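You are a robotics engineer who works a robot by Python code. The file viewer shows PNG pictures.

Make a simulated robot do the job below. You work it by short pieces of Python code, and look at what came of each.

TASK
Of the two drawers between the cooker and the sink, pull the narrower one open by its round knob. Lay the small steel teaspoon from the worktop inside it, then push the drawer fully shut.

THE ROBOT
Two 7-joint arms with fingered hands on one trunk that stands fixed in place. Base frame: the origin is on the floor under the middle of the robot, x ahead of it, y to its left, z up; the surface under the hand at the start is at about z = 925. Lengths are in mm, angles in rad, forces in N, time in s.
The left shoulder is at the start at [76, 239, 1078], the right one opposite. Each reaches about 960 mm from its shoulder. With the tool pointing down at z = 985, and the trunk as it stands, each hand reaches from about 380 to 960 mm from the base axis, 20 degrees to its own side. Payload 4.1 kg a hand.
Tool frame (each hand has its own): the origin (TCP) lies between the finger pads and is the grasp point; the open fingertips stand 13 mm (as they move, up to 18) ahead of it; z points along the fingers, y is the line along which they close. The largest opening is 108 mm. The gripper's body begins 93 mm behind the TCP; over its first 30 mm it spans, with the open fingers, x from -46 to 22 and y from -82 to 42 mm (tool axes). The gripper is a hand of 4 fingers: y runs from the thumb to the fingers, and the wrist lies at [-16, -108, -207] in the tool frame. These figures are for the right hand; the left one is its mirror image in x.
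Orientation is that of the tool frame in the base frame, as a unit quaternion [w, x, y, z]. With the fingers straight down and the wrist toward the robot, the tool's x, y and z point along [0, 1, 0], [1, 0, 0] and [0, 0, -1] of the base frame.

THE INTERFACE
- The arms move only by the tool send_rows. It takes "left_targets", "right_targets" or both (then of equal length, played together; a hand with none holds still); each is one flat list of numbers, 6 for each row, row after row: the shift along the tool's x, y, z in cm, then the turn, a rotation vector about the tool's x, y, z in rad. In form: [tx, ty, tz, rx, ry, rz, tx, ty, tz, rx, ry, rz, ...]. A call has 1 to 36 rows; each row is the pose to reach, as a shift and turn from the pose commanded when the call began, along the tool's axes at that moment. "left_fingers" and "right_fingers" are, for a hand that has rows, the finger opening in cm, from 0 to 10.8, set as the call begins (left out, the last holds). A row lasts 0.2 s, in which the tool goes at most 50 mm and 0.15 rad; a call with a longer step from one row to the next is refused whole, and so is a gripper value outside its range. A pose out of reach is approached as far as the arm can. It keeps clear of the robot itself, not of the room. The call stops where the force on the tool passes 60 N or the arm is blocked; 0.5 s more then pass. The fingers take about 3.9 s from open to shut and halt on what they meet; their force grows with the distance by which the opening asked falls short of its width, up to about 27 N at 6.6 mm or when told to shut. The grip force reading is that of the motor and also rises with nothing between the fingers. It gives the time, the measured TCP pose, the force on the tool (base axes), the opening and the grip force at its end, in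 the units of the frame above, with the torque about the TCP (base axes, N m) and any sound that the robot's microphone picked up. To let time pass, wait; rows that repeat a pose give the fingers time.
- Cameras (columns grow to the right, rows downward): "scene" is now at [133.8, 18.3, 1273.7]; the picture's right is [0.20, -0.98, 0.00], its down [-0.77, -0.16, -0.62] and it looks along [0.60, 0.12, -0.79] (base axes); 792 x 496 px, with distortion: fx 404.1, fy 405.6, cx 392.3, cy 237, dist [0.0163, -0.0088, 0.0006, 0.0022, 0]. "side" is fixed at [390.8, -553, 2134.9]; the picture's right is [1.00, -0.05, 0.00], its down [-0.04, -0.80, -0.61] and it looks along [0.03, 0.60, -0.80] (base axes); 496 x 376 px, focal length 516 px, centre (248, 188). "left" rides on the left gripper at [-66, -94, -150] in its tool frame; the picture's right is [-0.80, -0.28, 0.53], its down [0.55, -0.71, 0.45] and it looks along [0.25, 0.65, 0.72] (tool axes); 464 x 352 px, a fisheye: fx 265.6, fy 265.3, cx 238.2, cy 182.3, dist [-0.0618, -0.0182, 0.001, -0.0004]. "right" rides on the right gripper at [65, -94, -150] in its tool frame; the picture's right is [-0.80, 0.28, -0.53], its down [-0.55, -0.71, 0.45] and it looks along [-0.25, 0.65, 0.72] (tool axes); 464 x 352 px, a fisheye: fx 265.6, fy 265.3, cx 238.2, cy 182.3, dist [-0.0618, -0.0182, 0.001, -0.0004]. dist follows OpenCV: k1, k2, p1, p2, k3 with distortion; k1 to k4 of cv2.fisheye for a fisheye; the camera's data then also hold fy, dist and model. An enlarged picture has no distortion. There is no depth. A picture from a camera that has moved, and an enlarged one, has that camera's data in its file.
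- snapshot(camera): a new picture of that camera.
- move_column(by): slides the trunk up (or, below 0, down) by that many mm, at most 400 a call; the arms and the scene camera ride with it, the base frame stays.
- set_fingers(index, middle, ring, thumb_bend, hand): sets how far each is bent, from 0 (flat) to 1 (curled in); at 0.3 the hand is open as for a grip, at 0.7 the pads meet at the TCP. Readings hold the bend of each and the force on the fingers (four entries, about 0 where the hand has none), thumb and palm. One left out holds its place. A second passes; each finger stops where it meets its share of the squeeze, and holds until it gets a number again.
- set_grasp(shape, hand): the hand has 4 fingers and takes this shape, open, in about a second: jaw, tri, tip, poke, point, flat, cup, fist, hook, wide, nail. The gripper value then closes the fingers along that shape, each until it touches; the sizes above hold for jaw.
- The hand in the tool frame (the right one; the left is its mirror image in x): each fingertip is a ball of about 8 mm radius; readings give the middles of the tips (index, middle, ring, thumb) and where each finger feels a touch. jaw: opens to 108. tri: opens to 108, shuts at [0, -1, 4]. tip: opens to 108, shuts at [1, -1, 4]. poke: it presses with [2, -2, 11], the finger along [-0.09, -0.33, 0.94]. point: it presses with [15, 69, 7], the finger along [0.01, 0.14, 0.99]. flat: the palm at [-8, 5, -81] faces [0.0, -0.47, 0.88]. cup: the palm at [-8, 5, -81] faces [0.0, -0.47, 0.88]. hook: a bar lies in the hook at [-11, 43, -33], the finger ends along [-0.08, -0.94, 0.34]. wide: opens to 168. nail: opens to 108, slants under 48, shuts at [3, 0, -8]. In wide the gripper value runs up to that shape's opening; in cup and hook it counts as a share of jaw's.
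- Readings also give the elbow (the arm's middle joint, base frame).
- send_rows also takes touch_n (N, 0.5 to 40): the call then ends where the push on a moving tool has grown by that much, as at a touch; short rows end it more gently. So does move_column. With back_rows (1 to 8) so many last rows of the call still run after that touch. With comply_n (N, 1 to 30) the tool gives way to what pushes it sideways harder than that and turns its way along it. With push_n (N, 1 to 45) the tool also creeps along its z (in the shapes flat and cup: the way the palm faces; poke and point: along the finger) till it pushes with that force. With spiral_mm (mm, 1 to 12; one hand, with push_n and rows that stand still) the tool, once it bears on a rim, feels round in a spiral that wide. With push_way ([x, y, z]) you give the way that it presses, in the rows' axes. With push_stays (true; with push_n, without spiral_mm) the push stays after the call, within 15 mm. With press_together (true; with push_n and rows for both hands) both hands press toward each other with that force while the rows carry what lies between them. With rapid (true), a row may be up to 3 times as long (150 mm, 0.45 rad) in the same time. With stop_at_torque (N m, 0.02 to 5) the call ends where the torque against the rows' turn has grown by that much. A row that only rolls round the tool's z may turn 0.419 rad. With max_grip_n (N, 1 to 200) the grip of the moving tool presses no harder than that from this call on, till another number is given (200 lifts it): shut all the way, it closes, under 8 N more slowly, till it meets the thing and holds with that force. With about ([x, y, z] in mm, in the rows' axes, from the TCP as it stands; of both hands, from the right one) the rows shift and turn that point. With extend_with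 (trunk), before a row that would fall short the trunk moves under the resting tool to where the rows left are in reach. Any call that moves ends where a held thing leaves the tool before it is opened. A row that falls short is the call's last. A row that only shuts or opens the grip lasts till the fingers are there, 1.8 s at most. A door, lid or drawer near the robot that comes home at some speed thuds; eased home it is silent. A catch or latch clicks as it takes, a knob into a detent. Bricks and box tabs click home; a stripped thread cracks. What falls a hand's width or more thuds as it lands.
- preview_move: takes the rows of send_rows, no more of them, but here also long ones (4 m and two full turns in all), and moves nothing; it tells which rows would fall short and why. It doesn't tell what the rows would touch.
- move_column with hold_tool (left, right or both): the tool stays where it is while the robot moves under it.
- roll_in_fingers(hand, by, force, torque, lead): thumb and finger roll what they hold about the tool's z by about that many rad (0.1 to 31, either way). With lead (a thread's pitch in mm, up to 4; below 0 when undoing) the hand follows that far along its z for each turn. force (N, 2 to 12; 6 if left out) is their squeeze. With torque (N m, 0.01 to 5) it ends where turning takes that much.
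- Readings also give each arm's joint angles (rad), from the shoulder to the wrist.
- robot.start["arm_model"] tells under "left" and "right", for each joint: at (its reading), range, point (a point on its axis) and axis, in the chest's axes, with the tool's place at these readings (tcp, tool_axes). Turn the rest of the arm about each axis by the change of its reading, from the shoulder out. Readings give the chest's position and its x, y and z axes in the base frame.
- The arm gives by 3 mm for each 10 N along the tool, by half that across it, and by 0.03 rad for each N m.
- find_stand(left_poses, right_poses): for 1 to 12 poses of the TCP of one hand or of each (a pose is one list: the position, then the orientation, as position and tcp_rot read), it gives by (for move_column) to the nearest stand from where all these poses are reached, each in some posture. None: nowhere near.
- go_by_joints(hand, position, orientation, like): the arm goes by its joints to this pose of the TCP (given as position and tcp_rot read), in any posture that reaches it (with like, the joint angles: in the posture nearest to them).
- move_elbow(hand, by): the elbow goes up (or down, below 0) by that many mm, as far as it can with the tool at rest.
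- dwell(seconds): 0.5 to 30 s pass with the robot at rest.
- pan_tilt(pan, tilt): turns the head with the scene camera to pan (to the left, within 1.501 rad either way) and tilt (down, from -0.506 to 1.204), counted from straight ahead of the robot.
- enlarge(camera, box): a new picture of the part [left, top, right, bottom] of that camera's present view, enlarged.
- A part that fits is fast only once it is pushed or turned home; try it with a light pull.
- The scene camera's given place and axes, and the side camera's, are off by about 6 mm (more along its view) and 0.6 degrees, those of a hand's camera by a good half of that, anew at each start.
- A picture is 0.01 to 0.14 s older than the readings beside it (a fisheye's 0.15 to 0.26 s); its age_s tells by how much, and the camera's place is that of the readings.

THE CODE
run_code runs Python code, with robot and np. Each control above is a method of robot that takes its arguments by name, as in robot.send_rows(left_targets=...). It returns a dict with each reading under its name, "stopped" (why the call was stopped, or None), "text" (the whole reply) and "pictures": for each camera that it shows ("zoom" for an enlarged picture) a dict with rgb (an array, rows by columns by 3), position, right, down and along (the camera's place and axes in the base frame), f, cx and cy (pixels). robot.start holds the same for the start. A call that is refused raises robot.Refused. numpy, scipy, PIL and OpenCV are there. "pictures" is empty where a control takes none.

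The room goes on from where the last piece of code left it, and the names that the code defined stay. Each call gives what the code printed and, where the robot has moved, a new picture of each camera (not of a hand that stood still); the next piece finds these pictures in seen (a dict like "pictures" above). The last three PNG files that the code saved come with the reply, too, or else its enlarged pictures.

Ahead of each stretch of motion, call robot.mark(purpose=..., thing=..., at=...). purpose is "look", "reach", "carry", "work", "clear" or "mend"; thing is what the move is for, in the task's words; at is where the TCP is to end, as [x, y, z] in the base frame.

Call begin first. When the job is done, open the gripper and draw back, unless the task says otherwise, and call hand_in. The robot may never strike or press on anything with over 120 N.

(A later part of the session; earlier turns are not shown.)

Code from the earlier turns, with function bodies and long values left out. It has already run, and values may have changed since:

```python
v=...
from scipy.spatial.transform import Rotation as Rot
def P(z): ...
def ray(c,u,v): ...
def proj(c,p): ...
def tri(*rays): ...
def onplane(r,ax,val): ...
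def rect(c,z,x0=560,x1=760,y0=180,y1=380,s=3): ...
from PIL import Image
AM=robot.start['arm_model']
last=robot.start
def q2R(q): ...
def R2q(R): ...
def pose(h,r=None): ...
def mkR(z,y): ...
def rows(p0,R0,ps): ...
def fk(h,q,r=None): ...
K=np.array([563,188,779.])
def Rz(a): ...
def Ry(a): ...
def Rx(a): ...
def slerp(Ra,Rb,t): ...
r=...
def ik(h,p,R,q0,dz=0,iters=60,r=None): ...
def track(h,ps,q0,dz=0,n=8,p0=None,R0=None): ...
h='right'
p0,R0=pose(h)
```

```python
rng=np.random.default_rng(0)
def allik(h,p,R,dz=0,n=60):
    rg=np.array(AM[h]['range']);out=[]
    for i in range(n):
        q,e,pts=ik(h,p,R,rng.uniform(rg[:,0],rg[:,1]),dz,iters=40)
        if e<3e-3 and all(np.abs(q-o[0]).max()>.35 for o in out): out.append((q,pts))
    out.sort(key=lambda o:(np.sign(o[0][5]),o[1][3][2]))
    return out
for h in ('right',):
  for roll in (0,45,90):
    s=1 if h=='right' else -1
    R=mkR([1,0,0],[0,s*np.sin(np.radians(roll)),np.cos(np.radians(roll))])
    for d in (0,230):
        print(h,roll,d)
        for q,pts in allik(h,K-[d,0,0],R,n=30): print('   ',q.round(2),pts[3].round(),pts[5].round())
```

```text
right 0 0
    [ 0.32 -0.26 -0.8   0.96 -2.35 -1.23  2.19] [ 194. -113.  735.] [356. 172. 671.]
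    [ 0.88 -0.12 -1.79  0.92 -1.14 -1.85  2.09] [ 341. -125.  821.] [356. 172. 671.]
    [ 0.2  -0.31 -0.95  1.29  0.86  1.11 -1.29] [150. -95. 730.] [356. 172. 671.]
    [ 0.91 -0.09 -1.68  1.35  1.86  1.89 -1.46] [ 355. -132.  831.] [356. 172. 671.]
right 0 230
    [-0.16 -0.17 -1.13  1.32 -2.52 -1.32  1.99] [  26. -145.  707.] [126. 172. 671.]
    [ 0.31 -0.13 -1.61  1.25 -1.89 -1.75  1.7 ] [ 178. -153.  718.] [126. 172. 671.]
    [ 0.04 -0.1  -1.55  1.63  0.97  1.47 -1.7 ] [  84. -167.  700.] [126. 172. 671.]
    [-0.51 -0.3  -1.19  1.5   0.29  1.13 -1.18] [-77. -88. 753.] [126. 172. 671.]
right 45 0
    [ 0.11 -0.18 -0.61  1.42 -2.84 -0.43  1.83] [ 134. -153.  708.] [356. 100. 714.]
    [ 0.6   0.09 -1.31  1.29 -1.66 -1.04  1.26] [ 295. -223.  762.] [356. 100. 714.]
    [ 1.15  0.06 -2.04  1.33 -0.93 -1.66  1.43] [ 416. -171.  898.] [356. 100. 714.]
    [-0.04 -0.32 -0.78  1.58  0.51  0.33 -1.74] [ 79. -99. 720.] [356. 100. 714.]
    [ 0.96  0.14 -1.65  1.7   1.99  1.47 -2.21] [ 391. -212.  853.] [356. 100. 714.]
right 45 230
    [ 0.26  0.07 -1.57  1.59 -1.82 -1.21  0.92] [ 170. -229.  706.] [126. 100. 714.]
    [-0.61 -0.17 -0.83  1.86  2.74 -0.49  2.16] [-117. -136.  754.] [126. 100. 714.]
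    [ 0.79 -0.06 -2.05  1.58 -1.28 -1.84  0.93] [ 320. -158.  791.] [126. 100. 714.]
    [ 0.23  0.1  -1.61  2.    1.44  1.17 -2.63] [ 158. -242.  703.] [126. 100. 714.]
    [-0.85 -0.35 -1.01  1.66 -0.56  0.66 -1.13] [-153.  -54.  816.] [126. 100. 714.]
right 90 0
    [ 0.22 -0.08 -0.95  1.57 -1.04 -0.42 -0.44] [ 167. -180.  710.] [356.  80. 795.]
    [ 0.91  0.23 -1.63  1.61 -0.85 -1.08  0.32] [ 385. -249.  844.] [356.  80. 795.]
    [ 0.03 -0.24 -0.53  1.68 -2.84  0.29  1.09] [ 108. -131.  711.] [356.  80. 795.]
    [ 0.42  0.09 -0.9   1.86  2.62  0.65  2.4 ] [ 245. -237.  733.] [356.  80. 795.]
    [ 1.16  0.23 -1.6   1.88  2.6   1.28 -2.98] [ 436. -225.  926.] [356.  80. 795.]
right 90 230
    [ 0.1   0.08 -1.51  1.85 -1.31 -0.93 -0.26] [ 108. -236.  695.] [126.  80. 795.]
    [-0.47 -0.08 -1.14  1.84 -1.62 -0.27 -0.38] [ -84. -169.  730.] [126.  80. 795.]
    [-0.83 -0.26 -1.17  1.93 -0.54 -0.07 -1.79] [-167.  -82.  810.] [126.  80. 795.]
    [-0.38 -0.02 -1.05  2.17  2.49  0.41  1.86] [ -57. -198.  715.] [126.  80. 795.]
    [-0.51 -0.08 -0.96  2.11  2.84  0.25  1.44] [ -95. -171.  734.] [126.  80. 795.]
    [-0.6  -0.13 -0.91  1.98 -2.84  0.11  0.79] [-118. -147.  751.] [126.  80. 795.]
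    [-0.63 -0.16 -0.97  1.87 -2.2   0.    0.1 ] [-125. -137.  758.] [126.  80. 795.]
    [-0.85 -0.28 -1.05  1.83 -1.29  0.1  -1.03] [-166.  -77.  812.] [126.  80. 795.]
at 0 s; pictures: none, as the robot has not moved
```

```python
h='left';p0,R0=pose(h)
for roll,pitch in ((90,0),(90,10),(70,0),(110,0),(130,0)):
    R=Ry(pitch)@mkR([1,0,0],[0,-np.sin(np.radians(roll)),np.cos(np.radians(roll))])
    ps=[([470,440,980],slerp(R0,R,.3)),([465,340,850],slerp(R0,R,.65)),(K-[70,0,0],R),(K,R)]+[(K-[d,0,0],R) for d in (120,200,240)]
    print(roll,pitch);track(h,ps,last['left_joint angles'],0)
    print(robot.preview_move(left_targets=rows(p0,R0,ps))['text'])
```

```text
90 0
[470 440 980] [-0.29  1.31  0.49  2.49  0.88 -1.17  0.36] 0.17 elbow [ 35. 613. 994.] wrist [ 312.  469. 1135.]
[465 340 850] [-0.25  1.52 -0.56  2.4  -0.96 -0.68  1.08] 0.0 elbow [  54.  622. 1041.] wrist [247. 375. 929.]
[493. 188. 779.] [ 0.08  1.09 -0.87  2.08 -1.68 -0.42  0.89] 0.0 elbow [116. 567. 882.] wrist [286. 296. 795.]
[563. 188. 779.] [ 0.24  1.05 -0.87  1.94 -1.7  -0.36  1.01] 0.0 elbow [166. 555. 879.] wrist [356. 296. 795.]
[443. 188. 779.] [-0.02  1.12 -0.89  2.17 -1.72 -0.48  0.84] 0.001 elbow [ 83. 575. 890.] wrist [236. 296. 795.]
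[363. 188. 779.] [-0.18  1.18 -0.94  2.27 -1.84 -0.59  0.81] 0.001 elbow [ 36. 584. 910.] wrist [156. 296. 795.]
[323. 188. 779.] [-0.26  1.21 -0.98  2.3  -1.92 -0.65  0.8 ] 0.0 elbow [ 15. 587. 921.] wrist [116. 296. 795.]
left hand would fall short: row 2, 3, 4, 5, 6, 7 (row 2: joint 1, 4 at its end (1 is at the shoulder); short by 165.0 mm and 0.733 rad; another posture of the arm reaches the last pose; with extend_with the robot looks for a place from which the rows are in reach)
left fingertips at the last pose, as now bent (base frame): [[327.0, 126.0, 769.0], [327.0, 126.0, 788.0], [323.0, 125.0, 806.0], [325.0, 248.0, 786.0]]
90 10
[470 440 980] [-0.18  1.25  0.49  2.49  1.   -1.28  0.28] 0.123 elbow [ 56. 608. 970.] wrist [ 317.  470. 1144.]
[465 340 850] [-0.3   1.55 -0.45  2.43 -0.74 -0.57  0.98] 0.0 elbow [  49.  623. 1053.] wrist [259. 383. 952.]
[493. 188. 779.] [ 0.07  1.1  -0.86  2.17 -1.22 -0.34  0.53] 0.0 elbow [110. 569. 884.] wrist [292. 296. 831.]
[563. 188. 779.] [ 0.21  1.04 -0.86  2.02 -1.15 -0.26  0.56] 0.0 elbow [157. 555. 874.] wrist [362. 296. 831.]
[443. 188. 779.] [-0.05  1.13 -0.86  2.26 -1.32 -0.39  0.54] 0.001 elbow [ 74. 576. 892.] wrist [242. 296. 831.]
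[363. 188. 779.] [-0.25  1.18 -0.87  2.36 -1.54 -0.46  0.62] 0.001 elbow [ 20. 584. 914.] wrist [162. 296. 831.]
[323. 188. 779.] [-0.33  1.22 -0.9   2.39 -1.67 -0.51  0.67] 0.0 elbow [ -1. 588. 930.] wrist [122. 296. 831.]
left hand would fall short: row 2, 3, 4, 5, 6, 7 (row 2: joint 1, 4 at its end (1 is at the shoulder); short by 152.0 mm and 0.646 rad; another posture of the arm reaches the last pose; with extend_with the robot looks for a place from which the rows are in reach)
left fingertips at the last pose, as now bent (base frame): [[325.0, 126.0, 769.0], [328.0, 126.0, 788.0], [328.0, 125.0, 806.0], [326.0, 248.0, 785.0]]
70 0
[470 440 980] [-0.31  1.27  0.5   2.49  0.84 -1.13  0.45] 0.176 elbow [ 26. 609. 981.] wrist [ 306.  475. 1127.]
[465 340 850] [-0.41  1.25 -0.31  2.35 -1.02 -0.52  1.17] 0.0 elbow [ -5. 598. 957.] wrist [242. 379. 909.]
[493. 188. 779.] [-0.03  0.97 -0.68  2.01 -2.14 -0.48  1.56] 0.0 elbow [ 83. 544. 844.] wrist [286. 295. 757.]
[563. 188. 779.] [ 0.14  0.93 -0.7   1.87 -2.14 -0.44  1.65] 0.0 elbow [139. 534. 840.] wrist [356. 295. 757.]
[443. 188. 779.] [-0.15  1.   -0.68  2.09 -2.16 -0.52  1.51] 0.001 elbow [ 45. 550. 853.] wrist [236. 295. 757.]
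[363. 188. 779.] [-0.32  1.05 -0.71  2.19 -2.23 -0.63  1.45] 0.001 elbow [ -9. 559. 877.] wrist [156. 295. 757.]
[323. 188. 779.] [-0.41  1.07 -0.74  2.23 -2.28 -0.69  1.43] 0.0 elbow [-32. 561. 892.] wrist [116. 295. 757.]
every row is in reach
left fingertips at the last pose, as now bent (base frame): [[327.0, 127.0, 791.0], [327.0, 133.0, 809.0], [323.0, 138.0, 826.0], [325.0, 247.0, 764.0]]
110 0
[470 440 980] [-0.25  1.36  0.46  2.49  0.92 -1.21  0.29] 0.16 elbow [  47.  617. 1009.] wrist [ 320.  460. 1145.]
[465 340 850] [-1.13  2.46  0.04  2.38 -0.95 -1.23  1.53] 0.003 elbow [ 256.  521. 1243.] wrist [255. 364. 949.]
[493. 188. 779.] [-1.13  2.55  0.29  2.3  -1.16 -1.78  0.76] 1.257 elbow [ 285.  493. 1250.] wrist [301. 326. 963.]
[563. 188. 779.] [-1.13  2.55  0.35  2.12 -1.05 -1.51  0.96] 1.095 elbow [ 286.  492. 1251.] wrist [366. 340. 965.]
[443. 188. 779.] [-1.13  2.55  0.79  2.23 -2.24 -1.99 -1.44] 3.18 elbow [ 291.  482. 1258.] wrist [347. 287. 994.]
[363. 188. 779.] [-1.13  2.55  0.58  2.49 -2.84  1.99  0.05] 2.948 elbow [ 289.  487. 1254.] wrist [278. 328. 958.]
[323. 188. 779.] [-1.13  2.55  0.58  2.49 -2.84  1.99  0.38] 3.213 elbow [ 290.  486. 1254.] wrist [278. 328. 958.]
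left hand would fall short: row 2, 3, 4, 5, 6, 7 (row 2: joint 1, 4 at its end (1 is at the shoulder); short by 166.0 mm and 0.82 rad; another posture of the arm reaches the last pose; with extend_with the robot looks for a place from which the rows are in reach)
left fingertips at the last pose, as now bent (base frame): [[327.0, 133.0, 749.0], [327.0, 126.0, 767.0], [323.0, 119.0, 784.0], [325.0, 242.0, 806.0]]
130 0
[470 440 980] [-0.2   1.41  0.42  2.49  0.97 -1.27  0.22] 0.146 elbow [  62.  620. 1026.] wrist [ 330.  449. 1155.]
[465 340 850] [-1.13  2.36  0.15  2.44 -0.76 -1.06  1.13] 0.002 elbow [ 230.  541. 1237.] wrist [263. 346. 968.]
[493. 188. 779.] [-1.13  2.55  0.3   2.37 -0.93 -1.57  0.49] 1.063 elbow [ 285.  493. 1250.] wrist [298. 307. 974.]
[563. 188. 779.] [-1.13  2.55  0.38  2.18 -0.85 -1.29  0.62] 0.947 elbow [ 287.  491. 1251.] wrist [364. 320. 976.]
[443. 188. 779.] [-1.13  2.55  0.27  2.49 -1.2  -1.99  0.13] 1.569 elbow [ 285.  494. 1250.] wrist [245. 301. 982.]
[363. 188. 779.] [ 1.49 -0.38 -2.55  2.49 -2.84  1.99 -1.98] 0.756 elbow [374.   5. 974.] wrist [118. 166. 827.]
[323. 188. 779.] [ 1.31 -0.38 -2.55  2.49 -2.33  1.99 -1.52] 1.048 elbow [360.  21. 923.] wrist [ 68. 167. 855.]
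left hand would fall short: row 1, 2, 3, 4, 5, 6, 7 (row 1: joint 1, 4 at its end (1 is at the shoulder); short by 8.0 mm and 0.035 rad; another posture of the arm reaches the last pose; with extend_with the robot looks for a place from which the rows are in reach)
left fingertips at the last pose, as now bent (base frame): [[327.0, 146.0, 732.0], [327.0, 134.0, 747.0], [323.0, 122.0, 760.0], [325.0, 229.0, 823.0]]
at 0 s; pictures: scene, side
```

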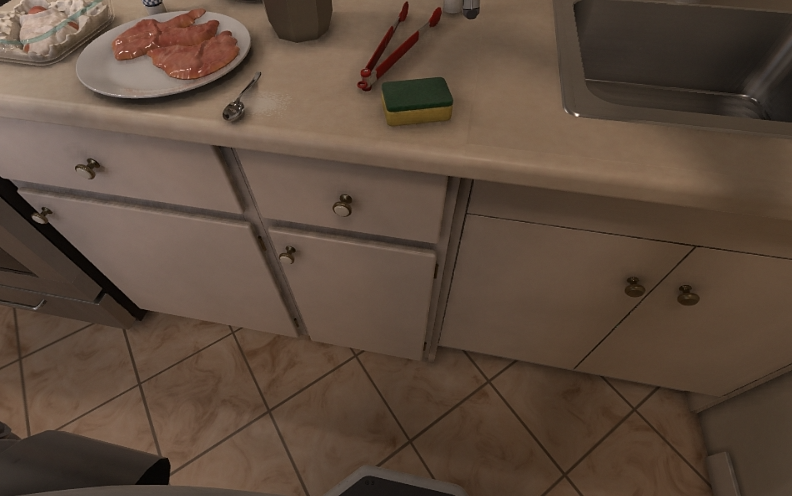

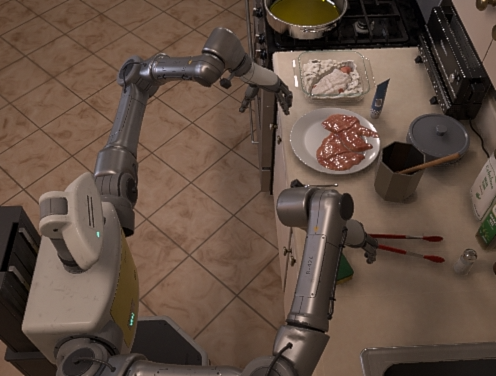

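```python
from scipy.interpolate import CubicSpline, PchipInterpolator
from scipy.spatial.transform import RotationSpline
Rdown=mkR([0,0,-1],[1,0,0])
def RL(psi,th): return Ry(-th)@Rz(-psi)@Rdown
cmd={h:pose(h) for h in ('left','right')}
def smooth(p0,R0,wps,v=35,w=.12,ramp=3):
    Ps=np.array([p0]+[np.array(p,float) for p,R in wps]);Rs=[R0]+[R for p,R in wps]
    d=[max(np.linalg.norm(Ps[i+1]-Ps[i])/v,Rot.from_matrix(Rs[i].T@Rs[i+1]).magnitude()/w,1e-3) for i in range(len(wps))]
    T=np.r_[0,np.cumsum(d)]
    sp=PchipInterpolator(T,Ps)
    Q=Rot.from_matrix(np.array(Rs)).as_quat()
    for i in range(1,len(Q)):
        if Q[i]@Q[i-1]<0: Q[i]*=-1
    sq=PchipInterpolator(T,Q); sr=lambda t:Rot.from_quat(sq(t))
    tt=np.linspace(0,T[-1],600);pp=sp(tt);rr=sr(tt)
    c=np.r_[0,np.cumsum(np.maximum(np.linalg.norm(np.diff(pp,axis=0),axis=1)/v,(rr[:-1].inv()*rr[1:]).magnitude()/w)+1e-9)]
    n=1
    while True:
        s=np.array([min(1,(i+.7)/ramp,(n-i-.3)/ramp) for i in range(n)])
        if s.sum()>=c[-1]: break
        n+=1
    ts=np.interp(np.cumsum(s)/s.sum()*c[-1],c,tt)
    return [(sp(t),sr(t).as_matrix()) for t in ts]
def show(r,h='left'):
    print('stopped:',r['stopped'],'t',r.get('time'))
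    for k,v in r.items():
        if k.startswith(h) or 'sound' in k or 'hear' in k: print('  ',k,v)
def send(h,ps,fingers=None,quiet=False,**kw):
    global last
    a={h+'_targets':rows(*cmd[h],ps)}
    if fingers is not None: a[h+'_fingers']=fingers
    r=robot.send_rows(**a,**kw); last=r
    if r['stopped'] or 'comply_n' in kw or 'push_n' in kw: cmd[h]=pose(h)
    else: cmd[h]=(np.array(ps[-1][0],float),ps[-1][1])
    if not quiet: print(r['text'])
    return r
def prev(h,ps): print(len(ps),robot.preview_move(**{h+'_targets':rows(*cmd[h],ps)})['text'])
RK=RL(90,90)
path1=smooth(*cmd['left'],[([470,440,990],RL(45,15)),([472,320,850],RL(80,52)),([500,188,779],RK)])
prev('left',path1+[(K,RK),(K-[120,0,0],RK),(K-[280,0,0],RK)])
track('left',path1[1::2],last['left_joint angles'],n=2);
```

```text
26 every row is in reach
left fingertips at the last pose, as now bent (base frame): [[287.0, 126.0, 769.0], [287.0, 126.0, 788.0], [283.0, 125.0, 806.0], [285.0, 248.0, 786.0]]
[ 479.  473. 1108.] [ 0.24  1.57  0.48  2.15  1.61 -1.6   0.57] 0.001 elbow [ 126.  620. 1101.] wrist [ 369.  501. 1313.]
[ 475.  468. 1076.] [ 0.19  1.42  0.56  2.18  1.62 -1.59  0.34] 0.0 elbow [ 128.  618. 1045.] wrist [ 363.  520. 1275.]
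[ 472.  458. 1040.] [ 0.14  1.29  0.6   2.23  1.64 -1.56  0.1 ] 0.0 elbow [125. 611. 993.] wrist [ 359.  530. 1232.]
[470. 443. 998.] [ 0.08  1.16  0.61  2.29  1.63 -1.52 -0.16] 0.0 elbow [116. 597. 944.] wrist [ 355.  529. 1182.]
[470. 421. 955.] [ 0.02  1.03  0.58  2.37  1.57 -1.46 -0.41] 0.0 elbow [102. 577. 897.] wrist [ 347.  515. 1131.]
[470. 393. 919.] [-0.04  0.91  0.53  2.46  1.48 -1.38 -0.65] 0.0 elbow [ 84. 552. 854.] wrist [ 335.  492. 1082.]
[471. 359. 884.] [-0.12  0.8   0.43  2.49  1.36 -1.27 -0.91] 0.062 elbow [ 57. 523. 819.] wrist [ 328.  474. 1024.]
[472. 317. 848.] [-0.23  0.73  0.24  2.49  1.17 -1.05 -1.17] 0.166 elbow [ 16. 499. 799.] wrist [319. 447. 952.]
[479. 271. 817.] [-0.3   0.71 -0.05  2.49  0.88 -0.73 -1.35] 0.154 elbow [-13. 487. 794.] wrist [304. 395. 890.]
[490. 226. 794.] [-0.31  0.62 -0.28  2.48  0.65 -0.49 -1.55] 0.0 elbow [-21. 453. 770.] wrist [290. 336. 848.]
[499. 193. 781.] [-0.31  0.54 -0.4   2.38  0.57 -0.31 -1.74] 0.0 elbow [-23. 422. 751.] wrist [292. 302. 802.]
at 0 s; pictures: scene, side
```

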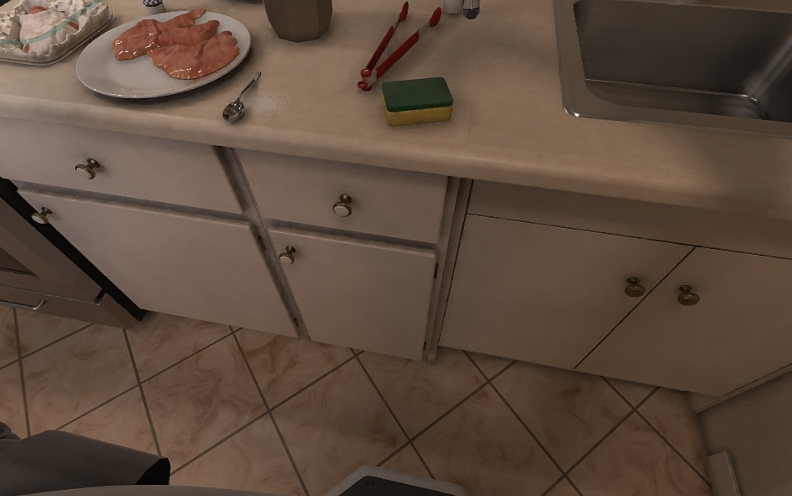

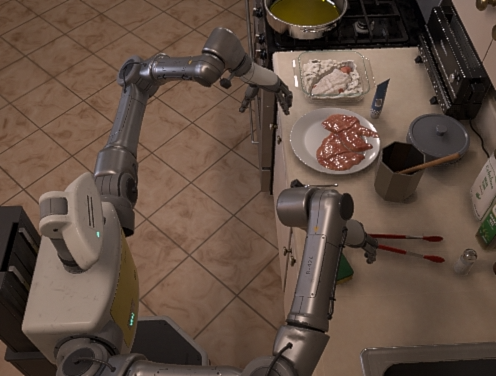

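```python
RS=RL(84,0)
for dz in (0,100,150,200,250):
    o=np.array([0,0,dz])
    job=[([470,440,990],RL(45,15)),([472,320,850],RL(80,52)),([500,188,779],RK),(K,RK),(K-[230,0,0],RK),(K-[265,0,0],RK),([300,230,830],RL(90,55)),([330,290,905],RL(88,20)),([480,330,975],RL(85,5)),([640,347,975],RS),([640,347,925],RS),([640,347,975],RS),([470,200,960],RS),([470,200,730],RS),([470,200,910],RS),([330,250,905],RL(88,20)),([300,220,830],RL(90,55)),(K-[265,0,0],RK),(K,RK)]
    job=[(np.array(p)-o,R) for p,R in [cmd['left']]+job]
    print(dz,end=' ');prev('left',job)
```

```text
0 20 left hand would fall short: row 8, 9, 10, 11, 12, 13, 18, 19, 20 (row 8: joint 4 at its end (1 is at the shoulder); short by 37.0 mm and 0.367 rad; another posture of the arm reaches the last pose; with extend_with the robot looks for a place from which the rows are in reach)
left fingertips at the last pose, as now bent (base frame): [[567.0, 126.0, 770.0], [567.0, 126.0, 789.0], [563.0, 125.0, 807.0], [565.0, 248.0, 786.0]]
100 20 left hand would fall short: row 9, 18 (row 9: joint 4 at its end (1 is at the shoulder); short by 74.0 mm and 0.489 rad; another posture of the arm reaches the last pose; with extend_with the robot looks for a place from which the rows are in reach)
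left fingertips at the last pose, as now bent (base frame): [[567.0, 126.0, 670.0], [567.0, 126.0, 689.0], [563.0, 125.0, 707.0], [565.0, 248.0, 686.0]]
150 20 left hand would fall short: row 9 (row 9: joint 4 at its end (1 is at the shoulder); short by 6.0 mm and 0.035 rad; another posture of the arm reaches the last pose; with extend_with the robot looks for a place from which the rows are in reach)
left fingertips at the last pose, as now bent (base frame): [[567.0, 126.0, 620.0], [567.0, 126.0, 639.0], [563.0, 125.0, 657.0], [565.0, 248.0, 636.0]]
200 20 every row is in reach
left fingertips at the last pose, as now bent (base frame): [[567.0, 126.0, 570.0], [567.0, 126.0, 589.0], [563.0, 125.0, 607.0], [565.0, 248.0, 586.0]]
250 20 every row is in reach
left fingertips at the last pose, as now bent (base frame): [[567.0, 126.0, 520.0], [567.0, 126.0, 539.0], [563.0, 125.0, 557.0], [565.0, 248.0, 536.0]]
at 0 s; pictures: scene, side
```

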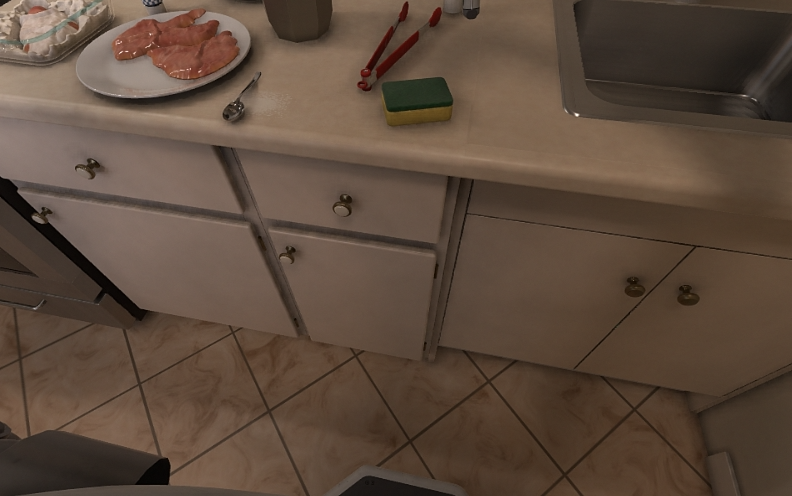

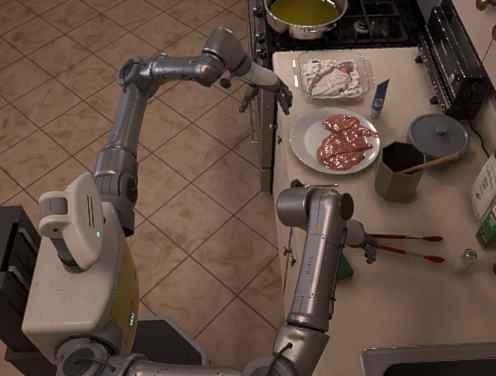

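```python
robot.mark(purpose='reach',thing='round knob of the narrower drawer',at=[560,188,779])
last=robot.move_column(by=230,hold_tool='left'); print(last['text'])
last=robot.set_grasp(shape='tri',hand='left'); print(last['text'])
cmd={h:pose(h) for h in ('left','right')}
path1=smooth(*cmd['left'],[([470,410,990],RL(45,15)),([472,300,850],RL(80,52)),([505,188,779],RK)])
prev('left',path1+[(K,RK),(K-[120,0,0],RK),(K-[280,0,0],RK)])
```

```text
time: 3.8
left_position: [480.2, 473.5, 1120.0]
left_tcp_rot: [0.0, 0.707, 0.707, -0.001]
left_force: [0.2, -0.2, -0.4]
left_moment: [0.0, -0.01, -0.02]
left_width: 107.6
left_finger_force: 0.2
left_shape: jaw
left_bend: [0.3, 0.3, 0.3, 0.3]
left_finger forces: [0.0, 0.1, 0.1, 0.0, 0.1, 0.1]
left_fingertips: [[-8.8, 60.9, 3.9], [10.2, 61.6, 4.1], [27.6, 61.6, -0.1], [7.1, -61.4, 2.0]]
left_joint angles: [-0.091, 1.234, 0.29, 2.361, 1.072, -1.424, 0.632]
left_elbow: [78.9, 605.7, 1187.4]
right_position: [623.8, 26.5, 1334.7]
right_tcp_rot: [0.0, 0.707, 0.707, -0.001]
right_force: [-0.3, 0.2, -0.9]
right_moment: [-0.02, -0.01, 0.04]
right_width: 108.0
right_finger_force: 0.0
right_shape: jaw
right_bend: [0.3, 0.3, 0.3, 0.3]
right_finger forces: [0.0, 0.0, 0.0, 0.0, 0.0, 0.0]
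right_fingertips: [[8.6, 61.3, 3.7], [-10.1, 61.5, 3.7], [-27.6, 62.3, 0.5], [-7.5, -60.4, 1.8]]
right_joint angles: [1.831, 0.674, -1.079, 1.478, -1.859, 1.648, -1.983]
right_elbow: [440.3, -307.7, 1473.0]
trunk travel left (down, up): [-814.0, 126.0]
chest position: [3.7, 1.9, 1307.2]
chest axes: [[1.0, 0.0, -0.0033], [0.0, 1.0, -0.0018], [0.0033, 0.0018, 1.0]]
head pan, tilt: [0.197, 0.902]
time: 4.7
left_position: [480.2, 473.4, 1120.2]
left_tcp_rot: [0.0, 0.707, 0.707, -0.001]
left_force: [0.5, -0.5, -0.4]
left_moment: [-0.04, 0.0, 0.01]
left_width: 105.6
left_finger_force: 0.0
left_shape: tri
left_bend: [0.3, 0.3, 0.93, 0.31]
left_finger forces: [0.0, 0.0, 0.0, 0.0, 0.0, 0.1]
left_fingertips: [[-9.4, 60.9, 3.5], [10.2, 61.6, 4.1], [27.1, -6.9, -56.6], [7.1, -61.4, 2.0]]
left_joint angles: [-0.091, 1.236, 0.291, 2.361, 1.073, -1.424, 0.634]
left_elbow: [78.9, 605.7, 1187.4]
right_position: [624.0, 26.6, 1334.9]
right_tcp_rot: [0.0, 0.707, 0.707, -0.001]
right_force: [0.2, -0.5, -0.4]
right_moment: [0.0, -0.01, -0.02]
right_width: 108.0
right_finger_force: 0.1
right_shape: jaw
right_bend: [0.3, 0.3, 0.3, 0.3]
right_finger forces: [0.0, 0.0, 0.0, 0.1, 0.0, 0.1]
right_fingertips: [[8.6, 61.3, 3.7], [-10.1, 61.5, 3.7], [-27.6, 62.3, 0.5], [-7.5, -60.4, 1.8]]
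right_joint angles: [1.831, 0.674, -1.079, 1.478, -1.857, 1.648, -1.983]
right_elbow: [442.3, -308.1, 1471.6]
trunk travel left (down, up): [-814.0, 126.0]
chest position: [3.9, 1.9, 1306.9]
chest axes: [[1.0, 0.0, -0.0034], [0.0, 1.0, -0.0018], [0.0034, 0.0018, 1.0]]
head pan, tilt: [0.197, 0.902]
26 every row is in reach
left fingertips at the last pose, as now bent (base frame): [[287.0, 126.0, 769.0], [287.0, 126.0, 789.0], [226.0, 195.0, 806.0], [285.0, 248.0, 786.0]]
at 5 s; pictures: scene, right, side
```

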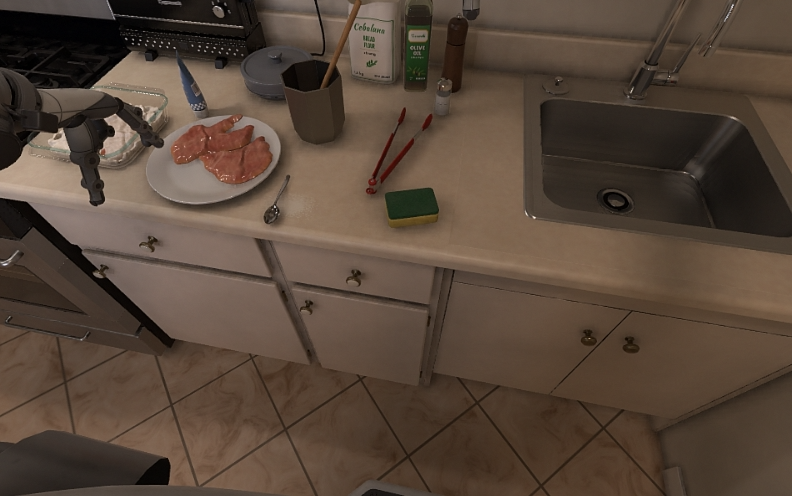

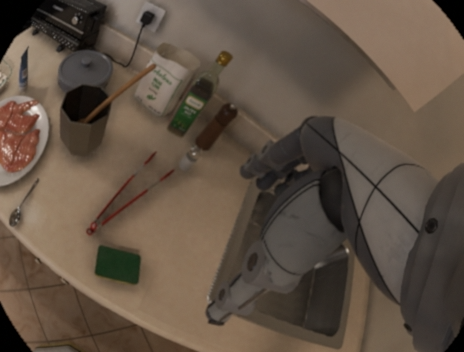

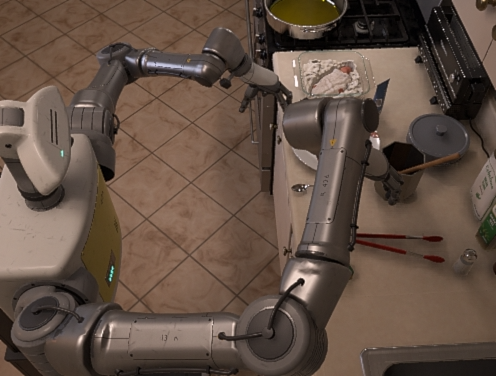

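```python
zs2=robot.enlarge(camera='scene',box=[240,165,320,235])
r=send('left',path1,fingers=5.6)
k1=robot.enlarge(camera='scene',box=[300,245,400,325])
c=r['pictures']['left'];print(proj(c,[549,187,779]))
u,v=proj(c,[549,187,779])
k2=robot.enlarge(camera='left',box=[int(u-70),int(v-60),int(u+70),int(v+100)])
```

```text
time: 10.5
left_position: [505.7, 186.1, 779.4]
left_tcp_rot: [0.002, 0.707, 0.0, 0.707]
left_force: [-1.1, -0.6, -0.2]
left_moment: [0.01, -0.05, 0.01]
left_width: 56.1
left_finger_force: 0.1
left_shape: tri
left_bend: [0.49, 0.49, 0.95, 0.5]
left_finger forces: [0.0, 0.0, 0.0, 0.1, 0.0, 0.1]
left_fingertips: [[-8.9, 36.0, 3.9], [9.1, 35.9, 4.4], [27.6, -8.4, -60.1], [3.0, -35.8, 3.7]]
left_joint angles: [-0.058, 0.667, -0.923, 1.693, 0.841, 0.492, -1.993]
left_elbow: [64.2, 455.2, 991.0]
right_position: [623.8, 26.6, 1335.1]
right_tcp_rot: [0.0, 0.707, 0.707, -0.001]
right_force: [-0.2, 0.8, -0.8]
right_moment: [0.03, -0.01, 0.0]
right_width: 108.0
right_finger_force: 0.1
right_shape: jaw
right_bend: [0.3, 0.3, 0.3, 0.3]
right_finger forces: [0.0, 0.1, 0.0, 0.0, 0.0, 0.1]
right_fingertips: [[8.6, 61.3, 3.7], [-10.1, 61.5, 3.7], [-27.6, 62.3, 0.5], [-7.5, -60.4, 1.8]]
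right_joint angles: [1.833, 0.67, -1.08, 1.475, -1.859, 1.649, -1.983]
right_elbow: [440.3, -303.6, 1471.0]
left joints allow a turn about the tool's z of: [1.396, -4.712]
trunk travel left (down, up): [-814.0, 126.0]
chest position: [4.2, 1.5, 1308.0]
chest axes: [[1.0, 0.0, -0.0031], [0.0, 1.0, -0.0009], [0.0031, 0.0009, 1.0]]
head pan, tilt: [0.197, 0.902]
Traceback (most recent call last):
  File "code14", line 5, in <module>
    c=r['pictures']['left'];print(proj(c,[549,187,779]))
      ~~~~~~~~~~~~~^^^^^^^^
KeyError: 'left'
at 10 s; pictures: scene, left, side, 060_zoom.png, 062_zoom.png
```

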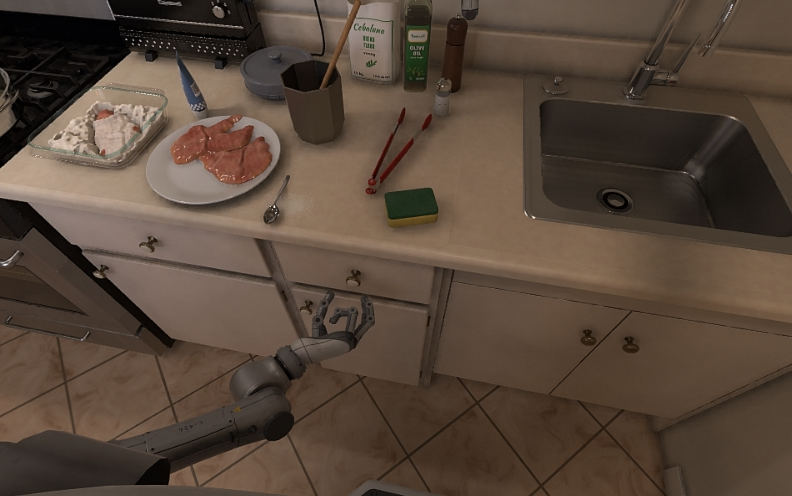

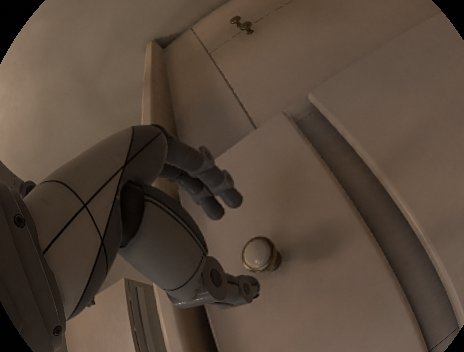

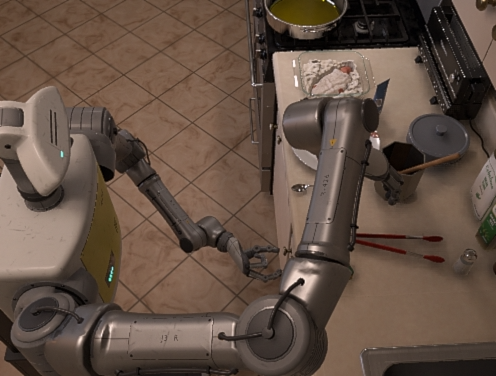

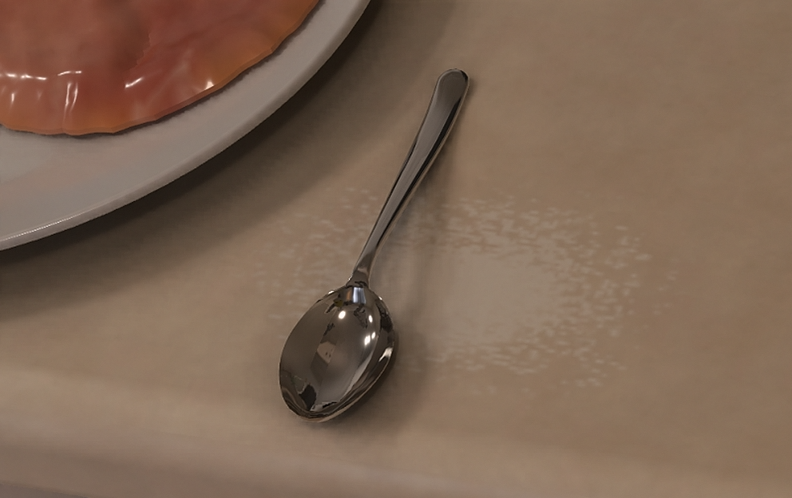

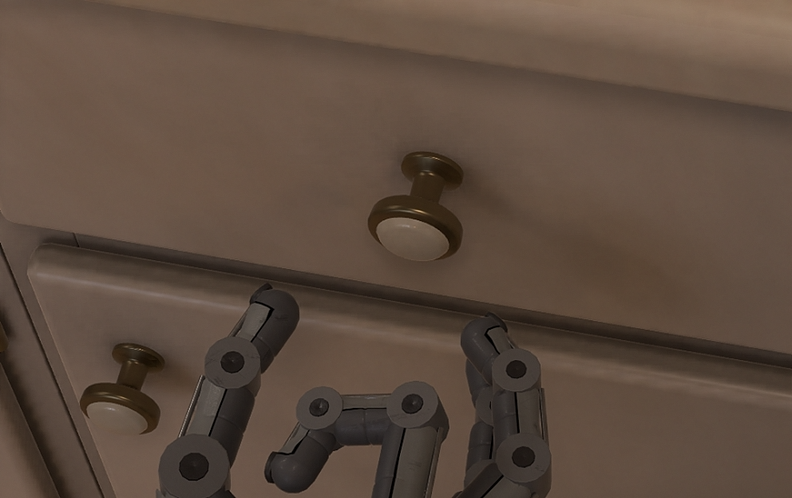

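```python
k2=robot.enlarge(camera='left',box=[185,180,315,310])
k3=robot.enlarge(camera='side',box=[240,230,310,290])
from PIL import ImageDraw
def tips(h='left'):
    p,R=pose(h); return [p+R@np.array(t) for t in last[h+'_fingertips']]
def overlay(c,pts,name,rad=8,extra=[],gain=1.0):
    im=Image.fromarray(np.clip(c['rgb']*gain,0,255).astype('u1'));d=ImageDraw.Draw(im)
    for p in pts:
        u,v=proj(c,p);rr=rad*c['f']/((np.array(p)-c['position'])@c['along'])
        d.ellipse([u-rr,v-rr,u+rr,v+rr],outline=(0,255,0))
    for p in extra:
        u,v=proj(c,p);d.ellipse([u-2,v-2,u+2,v+2],fill=(255,0,0))
    im.save(name)
for i,k in enumerate((k1,k2,k3)): overlay(P(k),tips(),f'o{i}.png',extra=[[549,187,779],[577,187,779]],gain=1.5)
```

```text
at 10 s; pictures: o0.png, o1.png, o2.png
```

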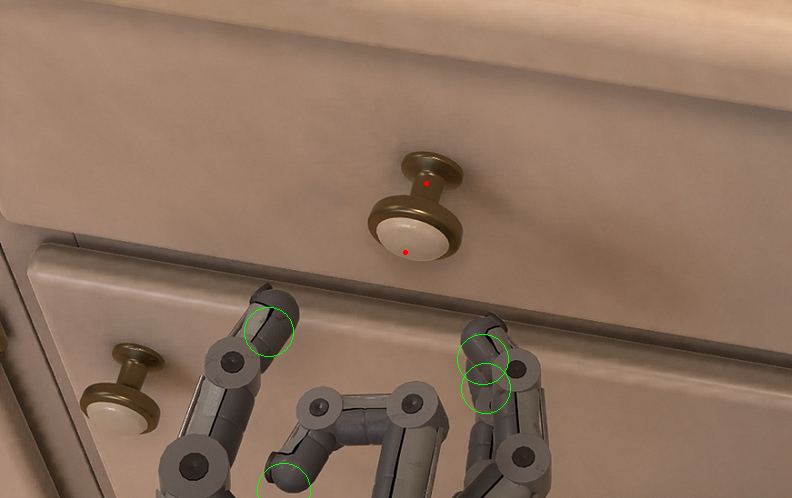

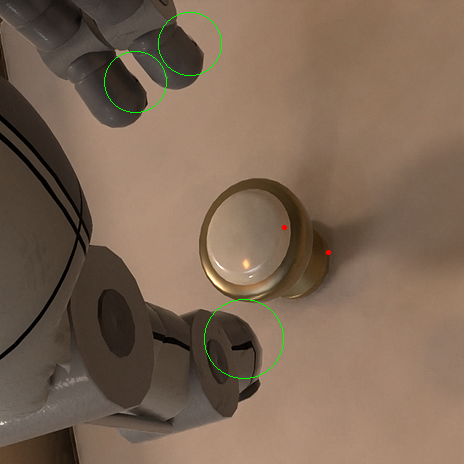

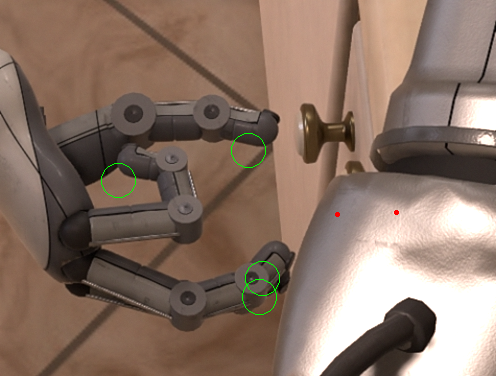

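```python
print(P(k1)['f'],P(k2)['f'],P(k3)['f'])
print('face',tri(ray(P(k1),412-5,240+19),ray(P(k2),247+18,237-15)))
print('rim centre',tri(ray(P(k1),415-5,227+19),ray(P(k2),257+18,240-15)))
print('base',tri(ray(P(k1),433-5,170+19),ray(P(k2),295+18,259-15)))
print('raw face',tri(ray(P(k1),412,240),ray(P(k2),247,237)))
print('raw base',tri(ray(P(k1),433,170),ray(P(k2),295,259)))
d=(np.array([555,187,779])-P(k1)['position'])@P(k1)['along'];print('diam',95*d/P(k1)['f'],'neck',31*d/P(k1)['f'],'base',62*d/P(k1)['f'])
for u in (298,304,320,326,348,355): print(u,onplane(ray(P(k3),u-11,132+24),2,604))
```

```text
2528.3 822.7 3236.9
face (array([544.976, 184.942, 782.023]), [0.2, 0.2])
rim centre (array([550.053, 184.981, 781.643]), [0.5, 0.5])
base (array([573.162, 184.733, 781.222]), [0.7, 0.7])
raw face (array([548.352, 183.91 , 789.412]), [0.3, 0.3])
raw base (array([576.497, 183.862, 788.888]), [0.0, 0.0])
diam 31.780260234149424 neck 10.3704007079856 base 20.7408014159712
298 [545.681 319.561 604.   ]
304 [548.922 319.405 604.   ]
320 [557.565 318.987 604.   ]
326 [560.806 318.83  604.   ]
348 [572.69  318.255 604.   ]
355 [576.471 318.072 604.   ]
at 10 s; pictures: none, as the robot has not moved
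```

```python
def off(h='left'): return cmd[h][0]-pose(h)[0]
tgt=np.array([559.5,185,781.5])+off()*0.7
r=send('left',smooth(*cmd['left'],[(tgt,RK)],v=14,ramp=1.5),touch_n=4,quiet=True);show(r)
if not r['stopped']:
    r=send('left',[cmd['left']]*2,fingers=0,quiet=True);show(r)
k1=robot.enlarge(camera='scene',box=[300,245,400,325])
k2=robot.enlarge(camera='left',box=[175,170,305,300])
```

```text
stopped: None t 13.2
   left_position [558.7, 185.1, 780.7]
   left_tcp_rot [0.002, 0.707, 0.0, 0.707]
   left_force [0.0, -0.6, -1.2]
   left_moment [0.03, 0.01, -0.01]
   left_width 56.1
   left_finger_force 0.1
   left_shape tri
   left_bend [0.49, 0.49, 0.95, 0.5]
   left_finger forces [0.0, 0.1, 0.1, 0.0, 0.1, 0.0]
   left_fingertips [[-8.9, 36.0, 3.9], [9.1, 35.9, 4.4], [27.6, -8.4, -60.1], [3.0, -35.8, 3.7]]
   left_joint angles [0.052, 0.644, -0.929, 1.607, 0.869, 0.475, -1.944]
   left_elbow [105.6, 448.4, 989.3]
   left joints allow a turn about the tool's z of [1.571, -4.712]
stopped: None t 16.1
   left_position [560.5, 185.2, 781.1]
   left_tcp_rot [0.005, 0.706, -0.003, 0.708]
   left_force [3.4, 0.0, 0.3]
   left_mean force [0.81, -0.7, -0.04]
   left_moment [0.07, -0.11, -0.3]
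   left_width 13.5
   left_finger_force 26.1
   left_shape tri
   left_bend [0.68, 0.69, 1.0, 0.63]
   left_finger forces [14.2, 17.9, 0.0, 0.0, 25.6, 0.1]
   left_fingertips [[-8.8, 12.2, 3.9], [10.1, 11.2, 2.8], [26.7, -6.6, -66.9], [-0.2, -15.4, 1.7]]
   left_touch [[-8.4, 13.7, -5.7], [6.0, 8.7, 8.6], None, [0.9, -14.2, -6.8]]
   left_joint angles [0.061, 0.649, -0.939, 1.602, 0.866, 0.483, -1.936]
   left_elbow [112.9, 450.3, 989.4]
   left joints allow a turn about the tool's z of [1.571, -4.712]
at 16 s; pictures: scene, left, side, 068_zoom.png, 069_zoom.png
```

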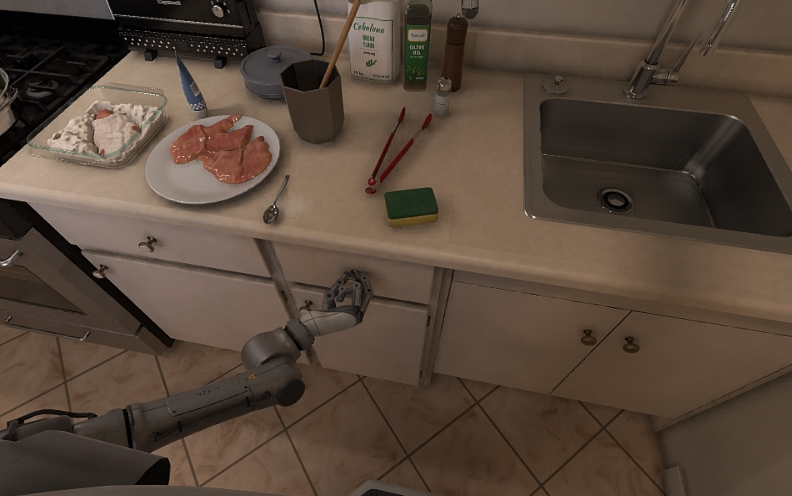

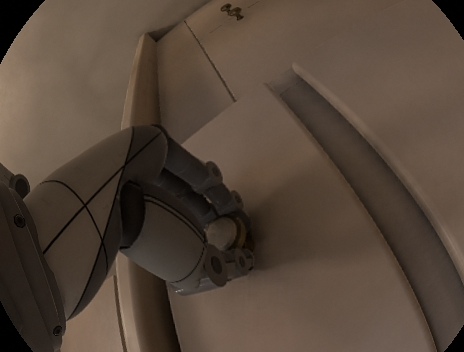

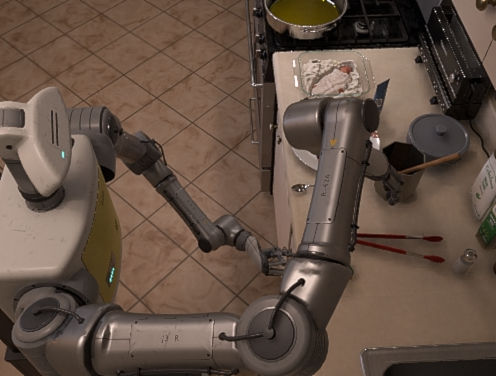

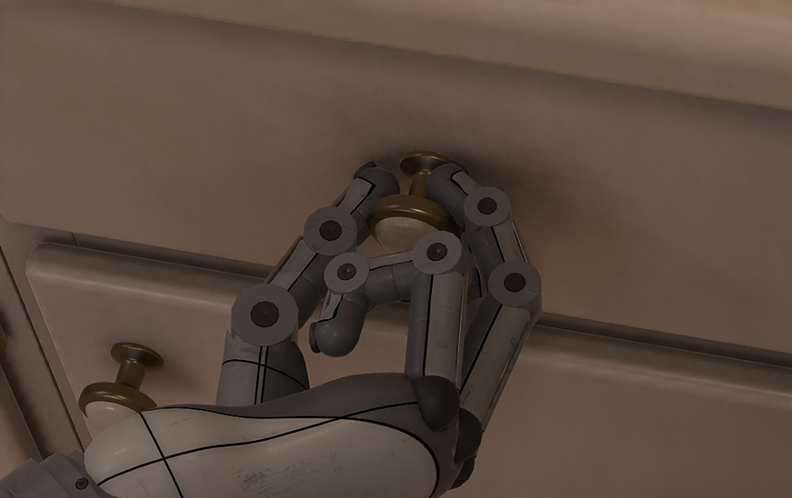

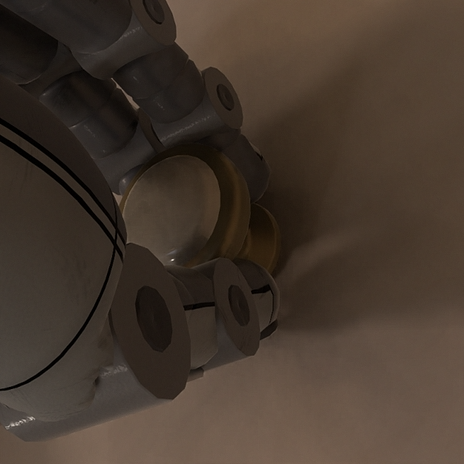

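```python
robot.mark(purpose='work',thing='narrower drawer, pulled open by its round knob',at=[315,185,781])
grip_pose=pose('left')
r=send('left',smooth(*cmd['left'],[(cmd['left'][0]-[245,0,0],RK)],v=14,ramp=4),comply_n=8,quiet=True);print(r['text'])
k1=robot.enlarge(camera='scene',box=[200,210,460,420])
```

```text
time: 21.0
left_position: [317.0, 186.5, 785.7]
left_tcp_rot: [0.005, 0.709, 0.0, 0.705]
left_force: [3.5, 2.0, 3.9]
left_moment: [-0.15, 0.23, -0.09]
left_width: 10.6
left_finger_force: 27.3
left_shape: tri
left_bend: [0.7, 0.72, 1.0, 0.63]
left_finger forces: [42.0, 41.2, 0.0, 0.1, 30.6, 0.0]
left_fingertips: [[-13.1, 10.1, 3.1], [9.3, 2.6, 0.3], [27.5, -3.4, -71.7], [-0.6, -14.2, 1.4]]
left_touch: [[-9.1, 13.9, 2.8], [5.0, 8.4, -2.5], -, [-2.3, -14.9, -6.4]]
left_joint angles: [-0.436, 0.737, -0.958, 1.871, 0.627, 0.634, -2.056]
left_elbow: [-71.0, 472.1, 1030.3]
right_position: [624.5, 27.8, 1334.7]
right_tcp_rot: [0.0, 0.707, 0.707, -0.001]
right_force: [-1.0, 1.2, 0.3]
right_moment: [-0.02, 0.0, 0.02]
right_width: 108.0
right_finger_force: 0.1
right_shape: jaw
right_bend: [0.3, 0.3, 0.3, 0.3]
right_finger forces: [0.1, 0.0, 0.0, 0.0, 0.0, 0.0]
right_fingertips: [[8.6, 61.3, 3.7], [-10.1, 61.5, 3.7], [-27.6, 62.3, 0.5], [-7.5, -60.4, 1.8]]
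right_joint angles: [1.833, 0.67, -1.08, 1.47, -1.857, 1.648, -1.986]
right_elbow: [440.6, -304.6, 1470.7]
left joints allow a turn about the tool's z of: [1.222, -6.283]
trunk travel left (down, up): [-814.0, 126.0]
chest position: [4.3, 2.1, 1306.0]
chest axes: [[1.0, 0.0, -0.0027], [0.0, 1.0, -0.0012], [0.0027, 0.0012, 1.0]]
head pan, tilt: [0.197, 0.902]
at 21 s; pictures: scene, left, side, 072_zoom.png
```

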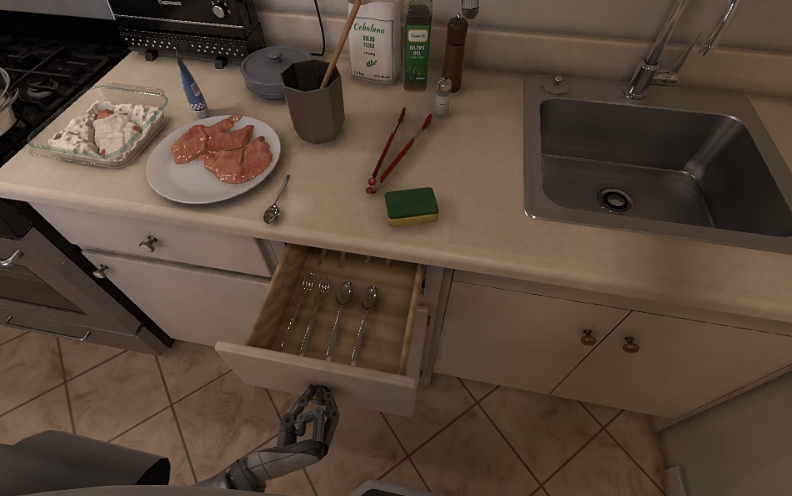

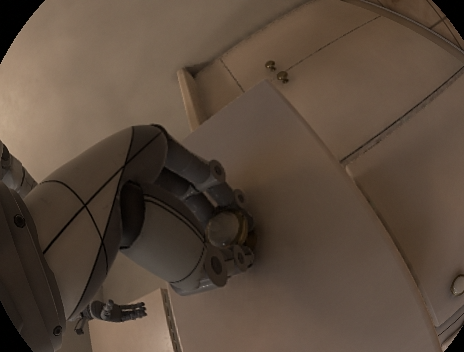

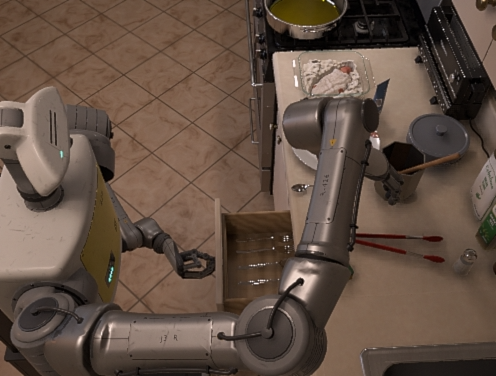

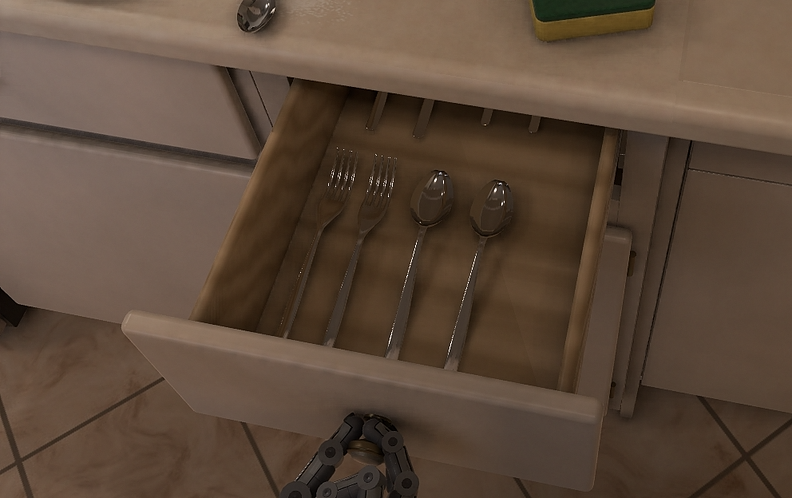

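```python
d1=k1
d2=robot.enlarge(camera='side',box=[195,185,315,320])
d3=robot.snapshot(camera='right')
d4=robot.enlarge(camera='right',box=[0,230,170,352])
Image.fromarray(np.clip(P(d2)['rgb']*1.8,0,255).astype('u1')).resize((992,752),Image.LANCZOS).save('a.png')
Image.fromarray(np.clip(P(d4)['rgb']*1.8,0,255).astype('u1')).resize((928,928),Image.LANCZOS).save('b.png')
overlay(P(d1),tips(),'c.png',gain=1.8)
```

```text
at 21 s; pictures: a.png, b.png, c.png
```

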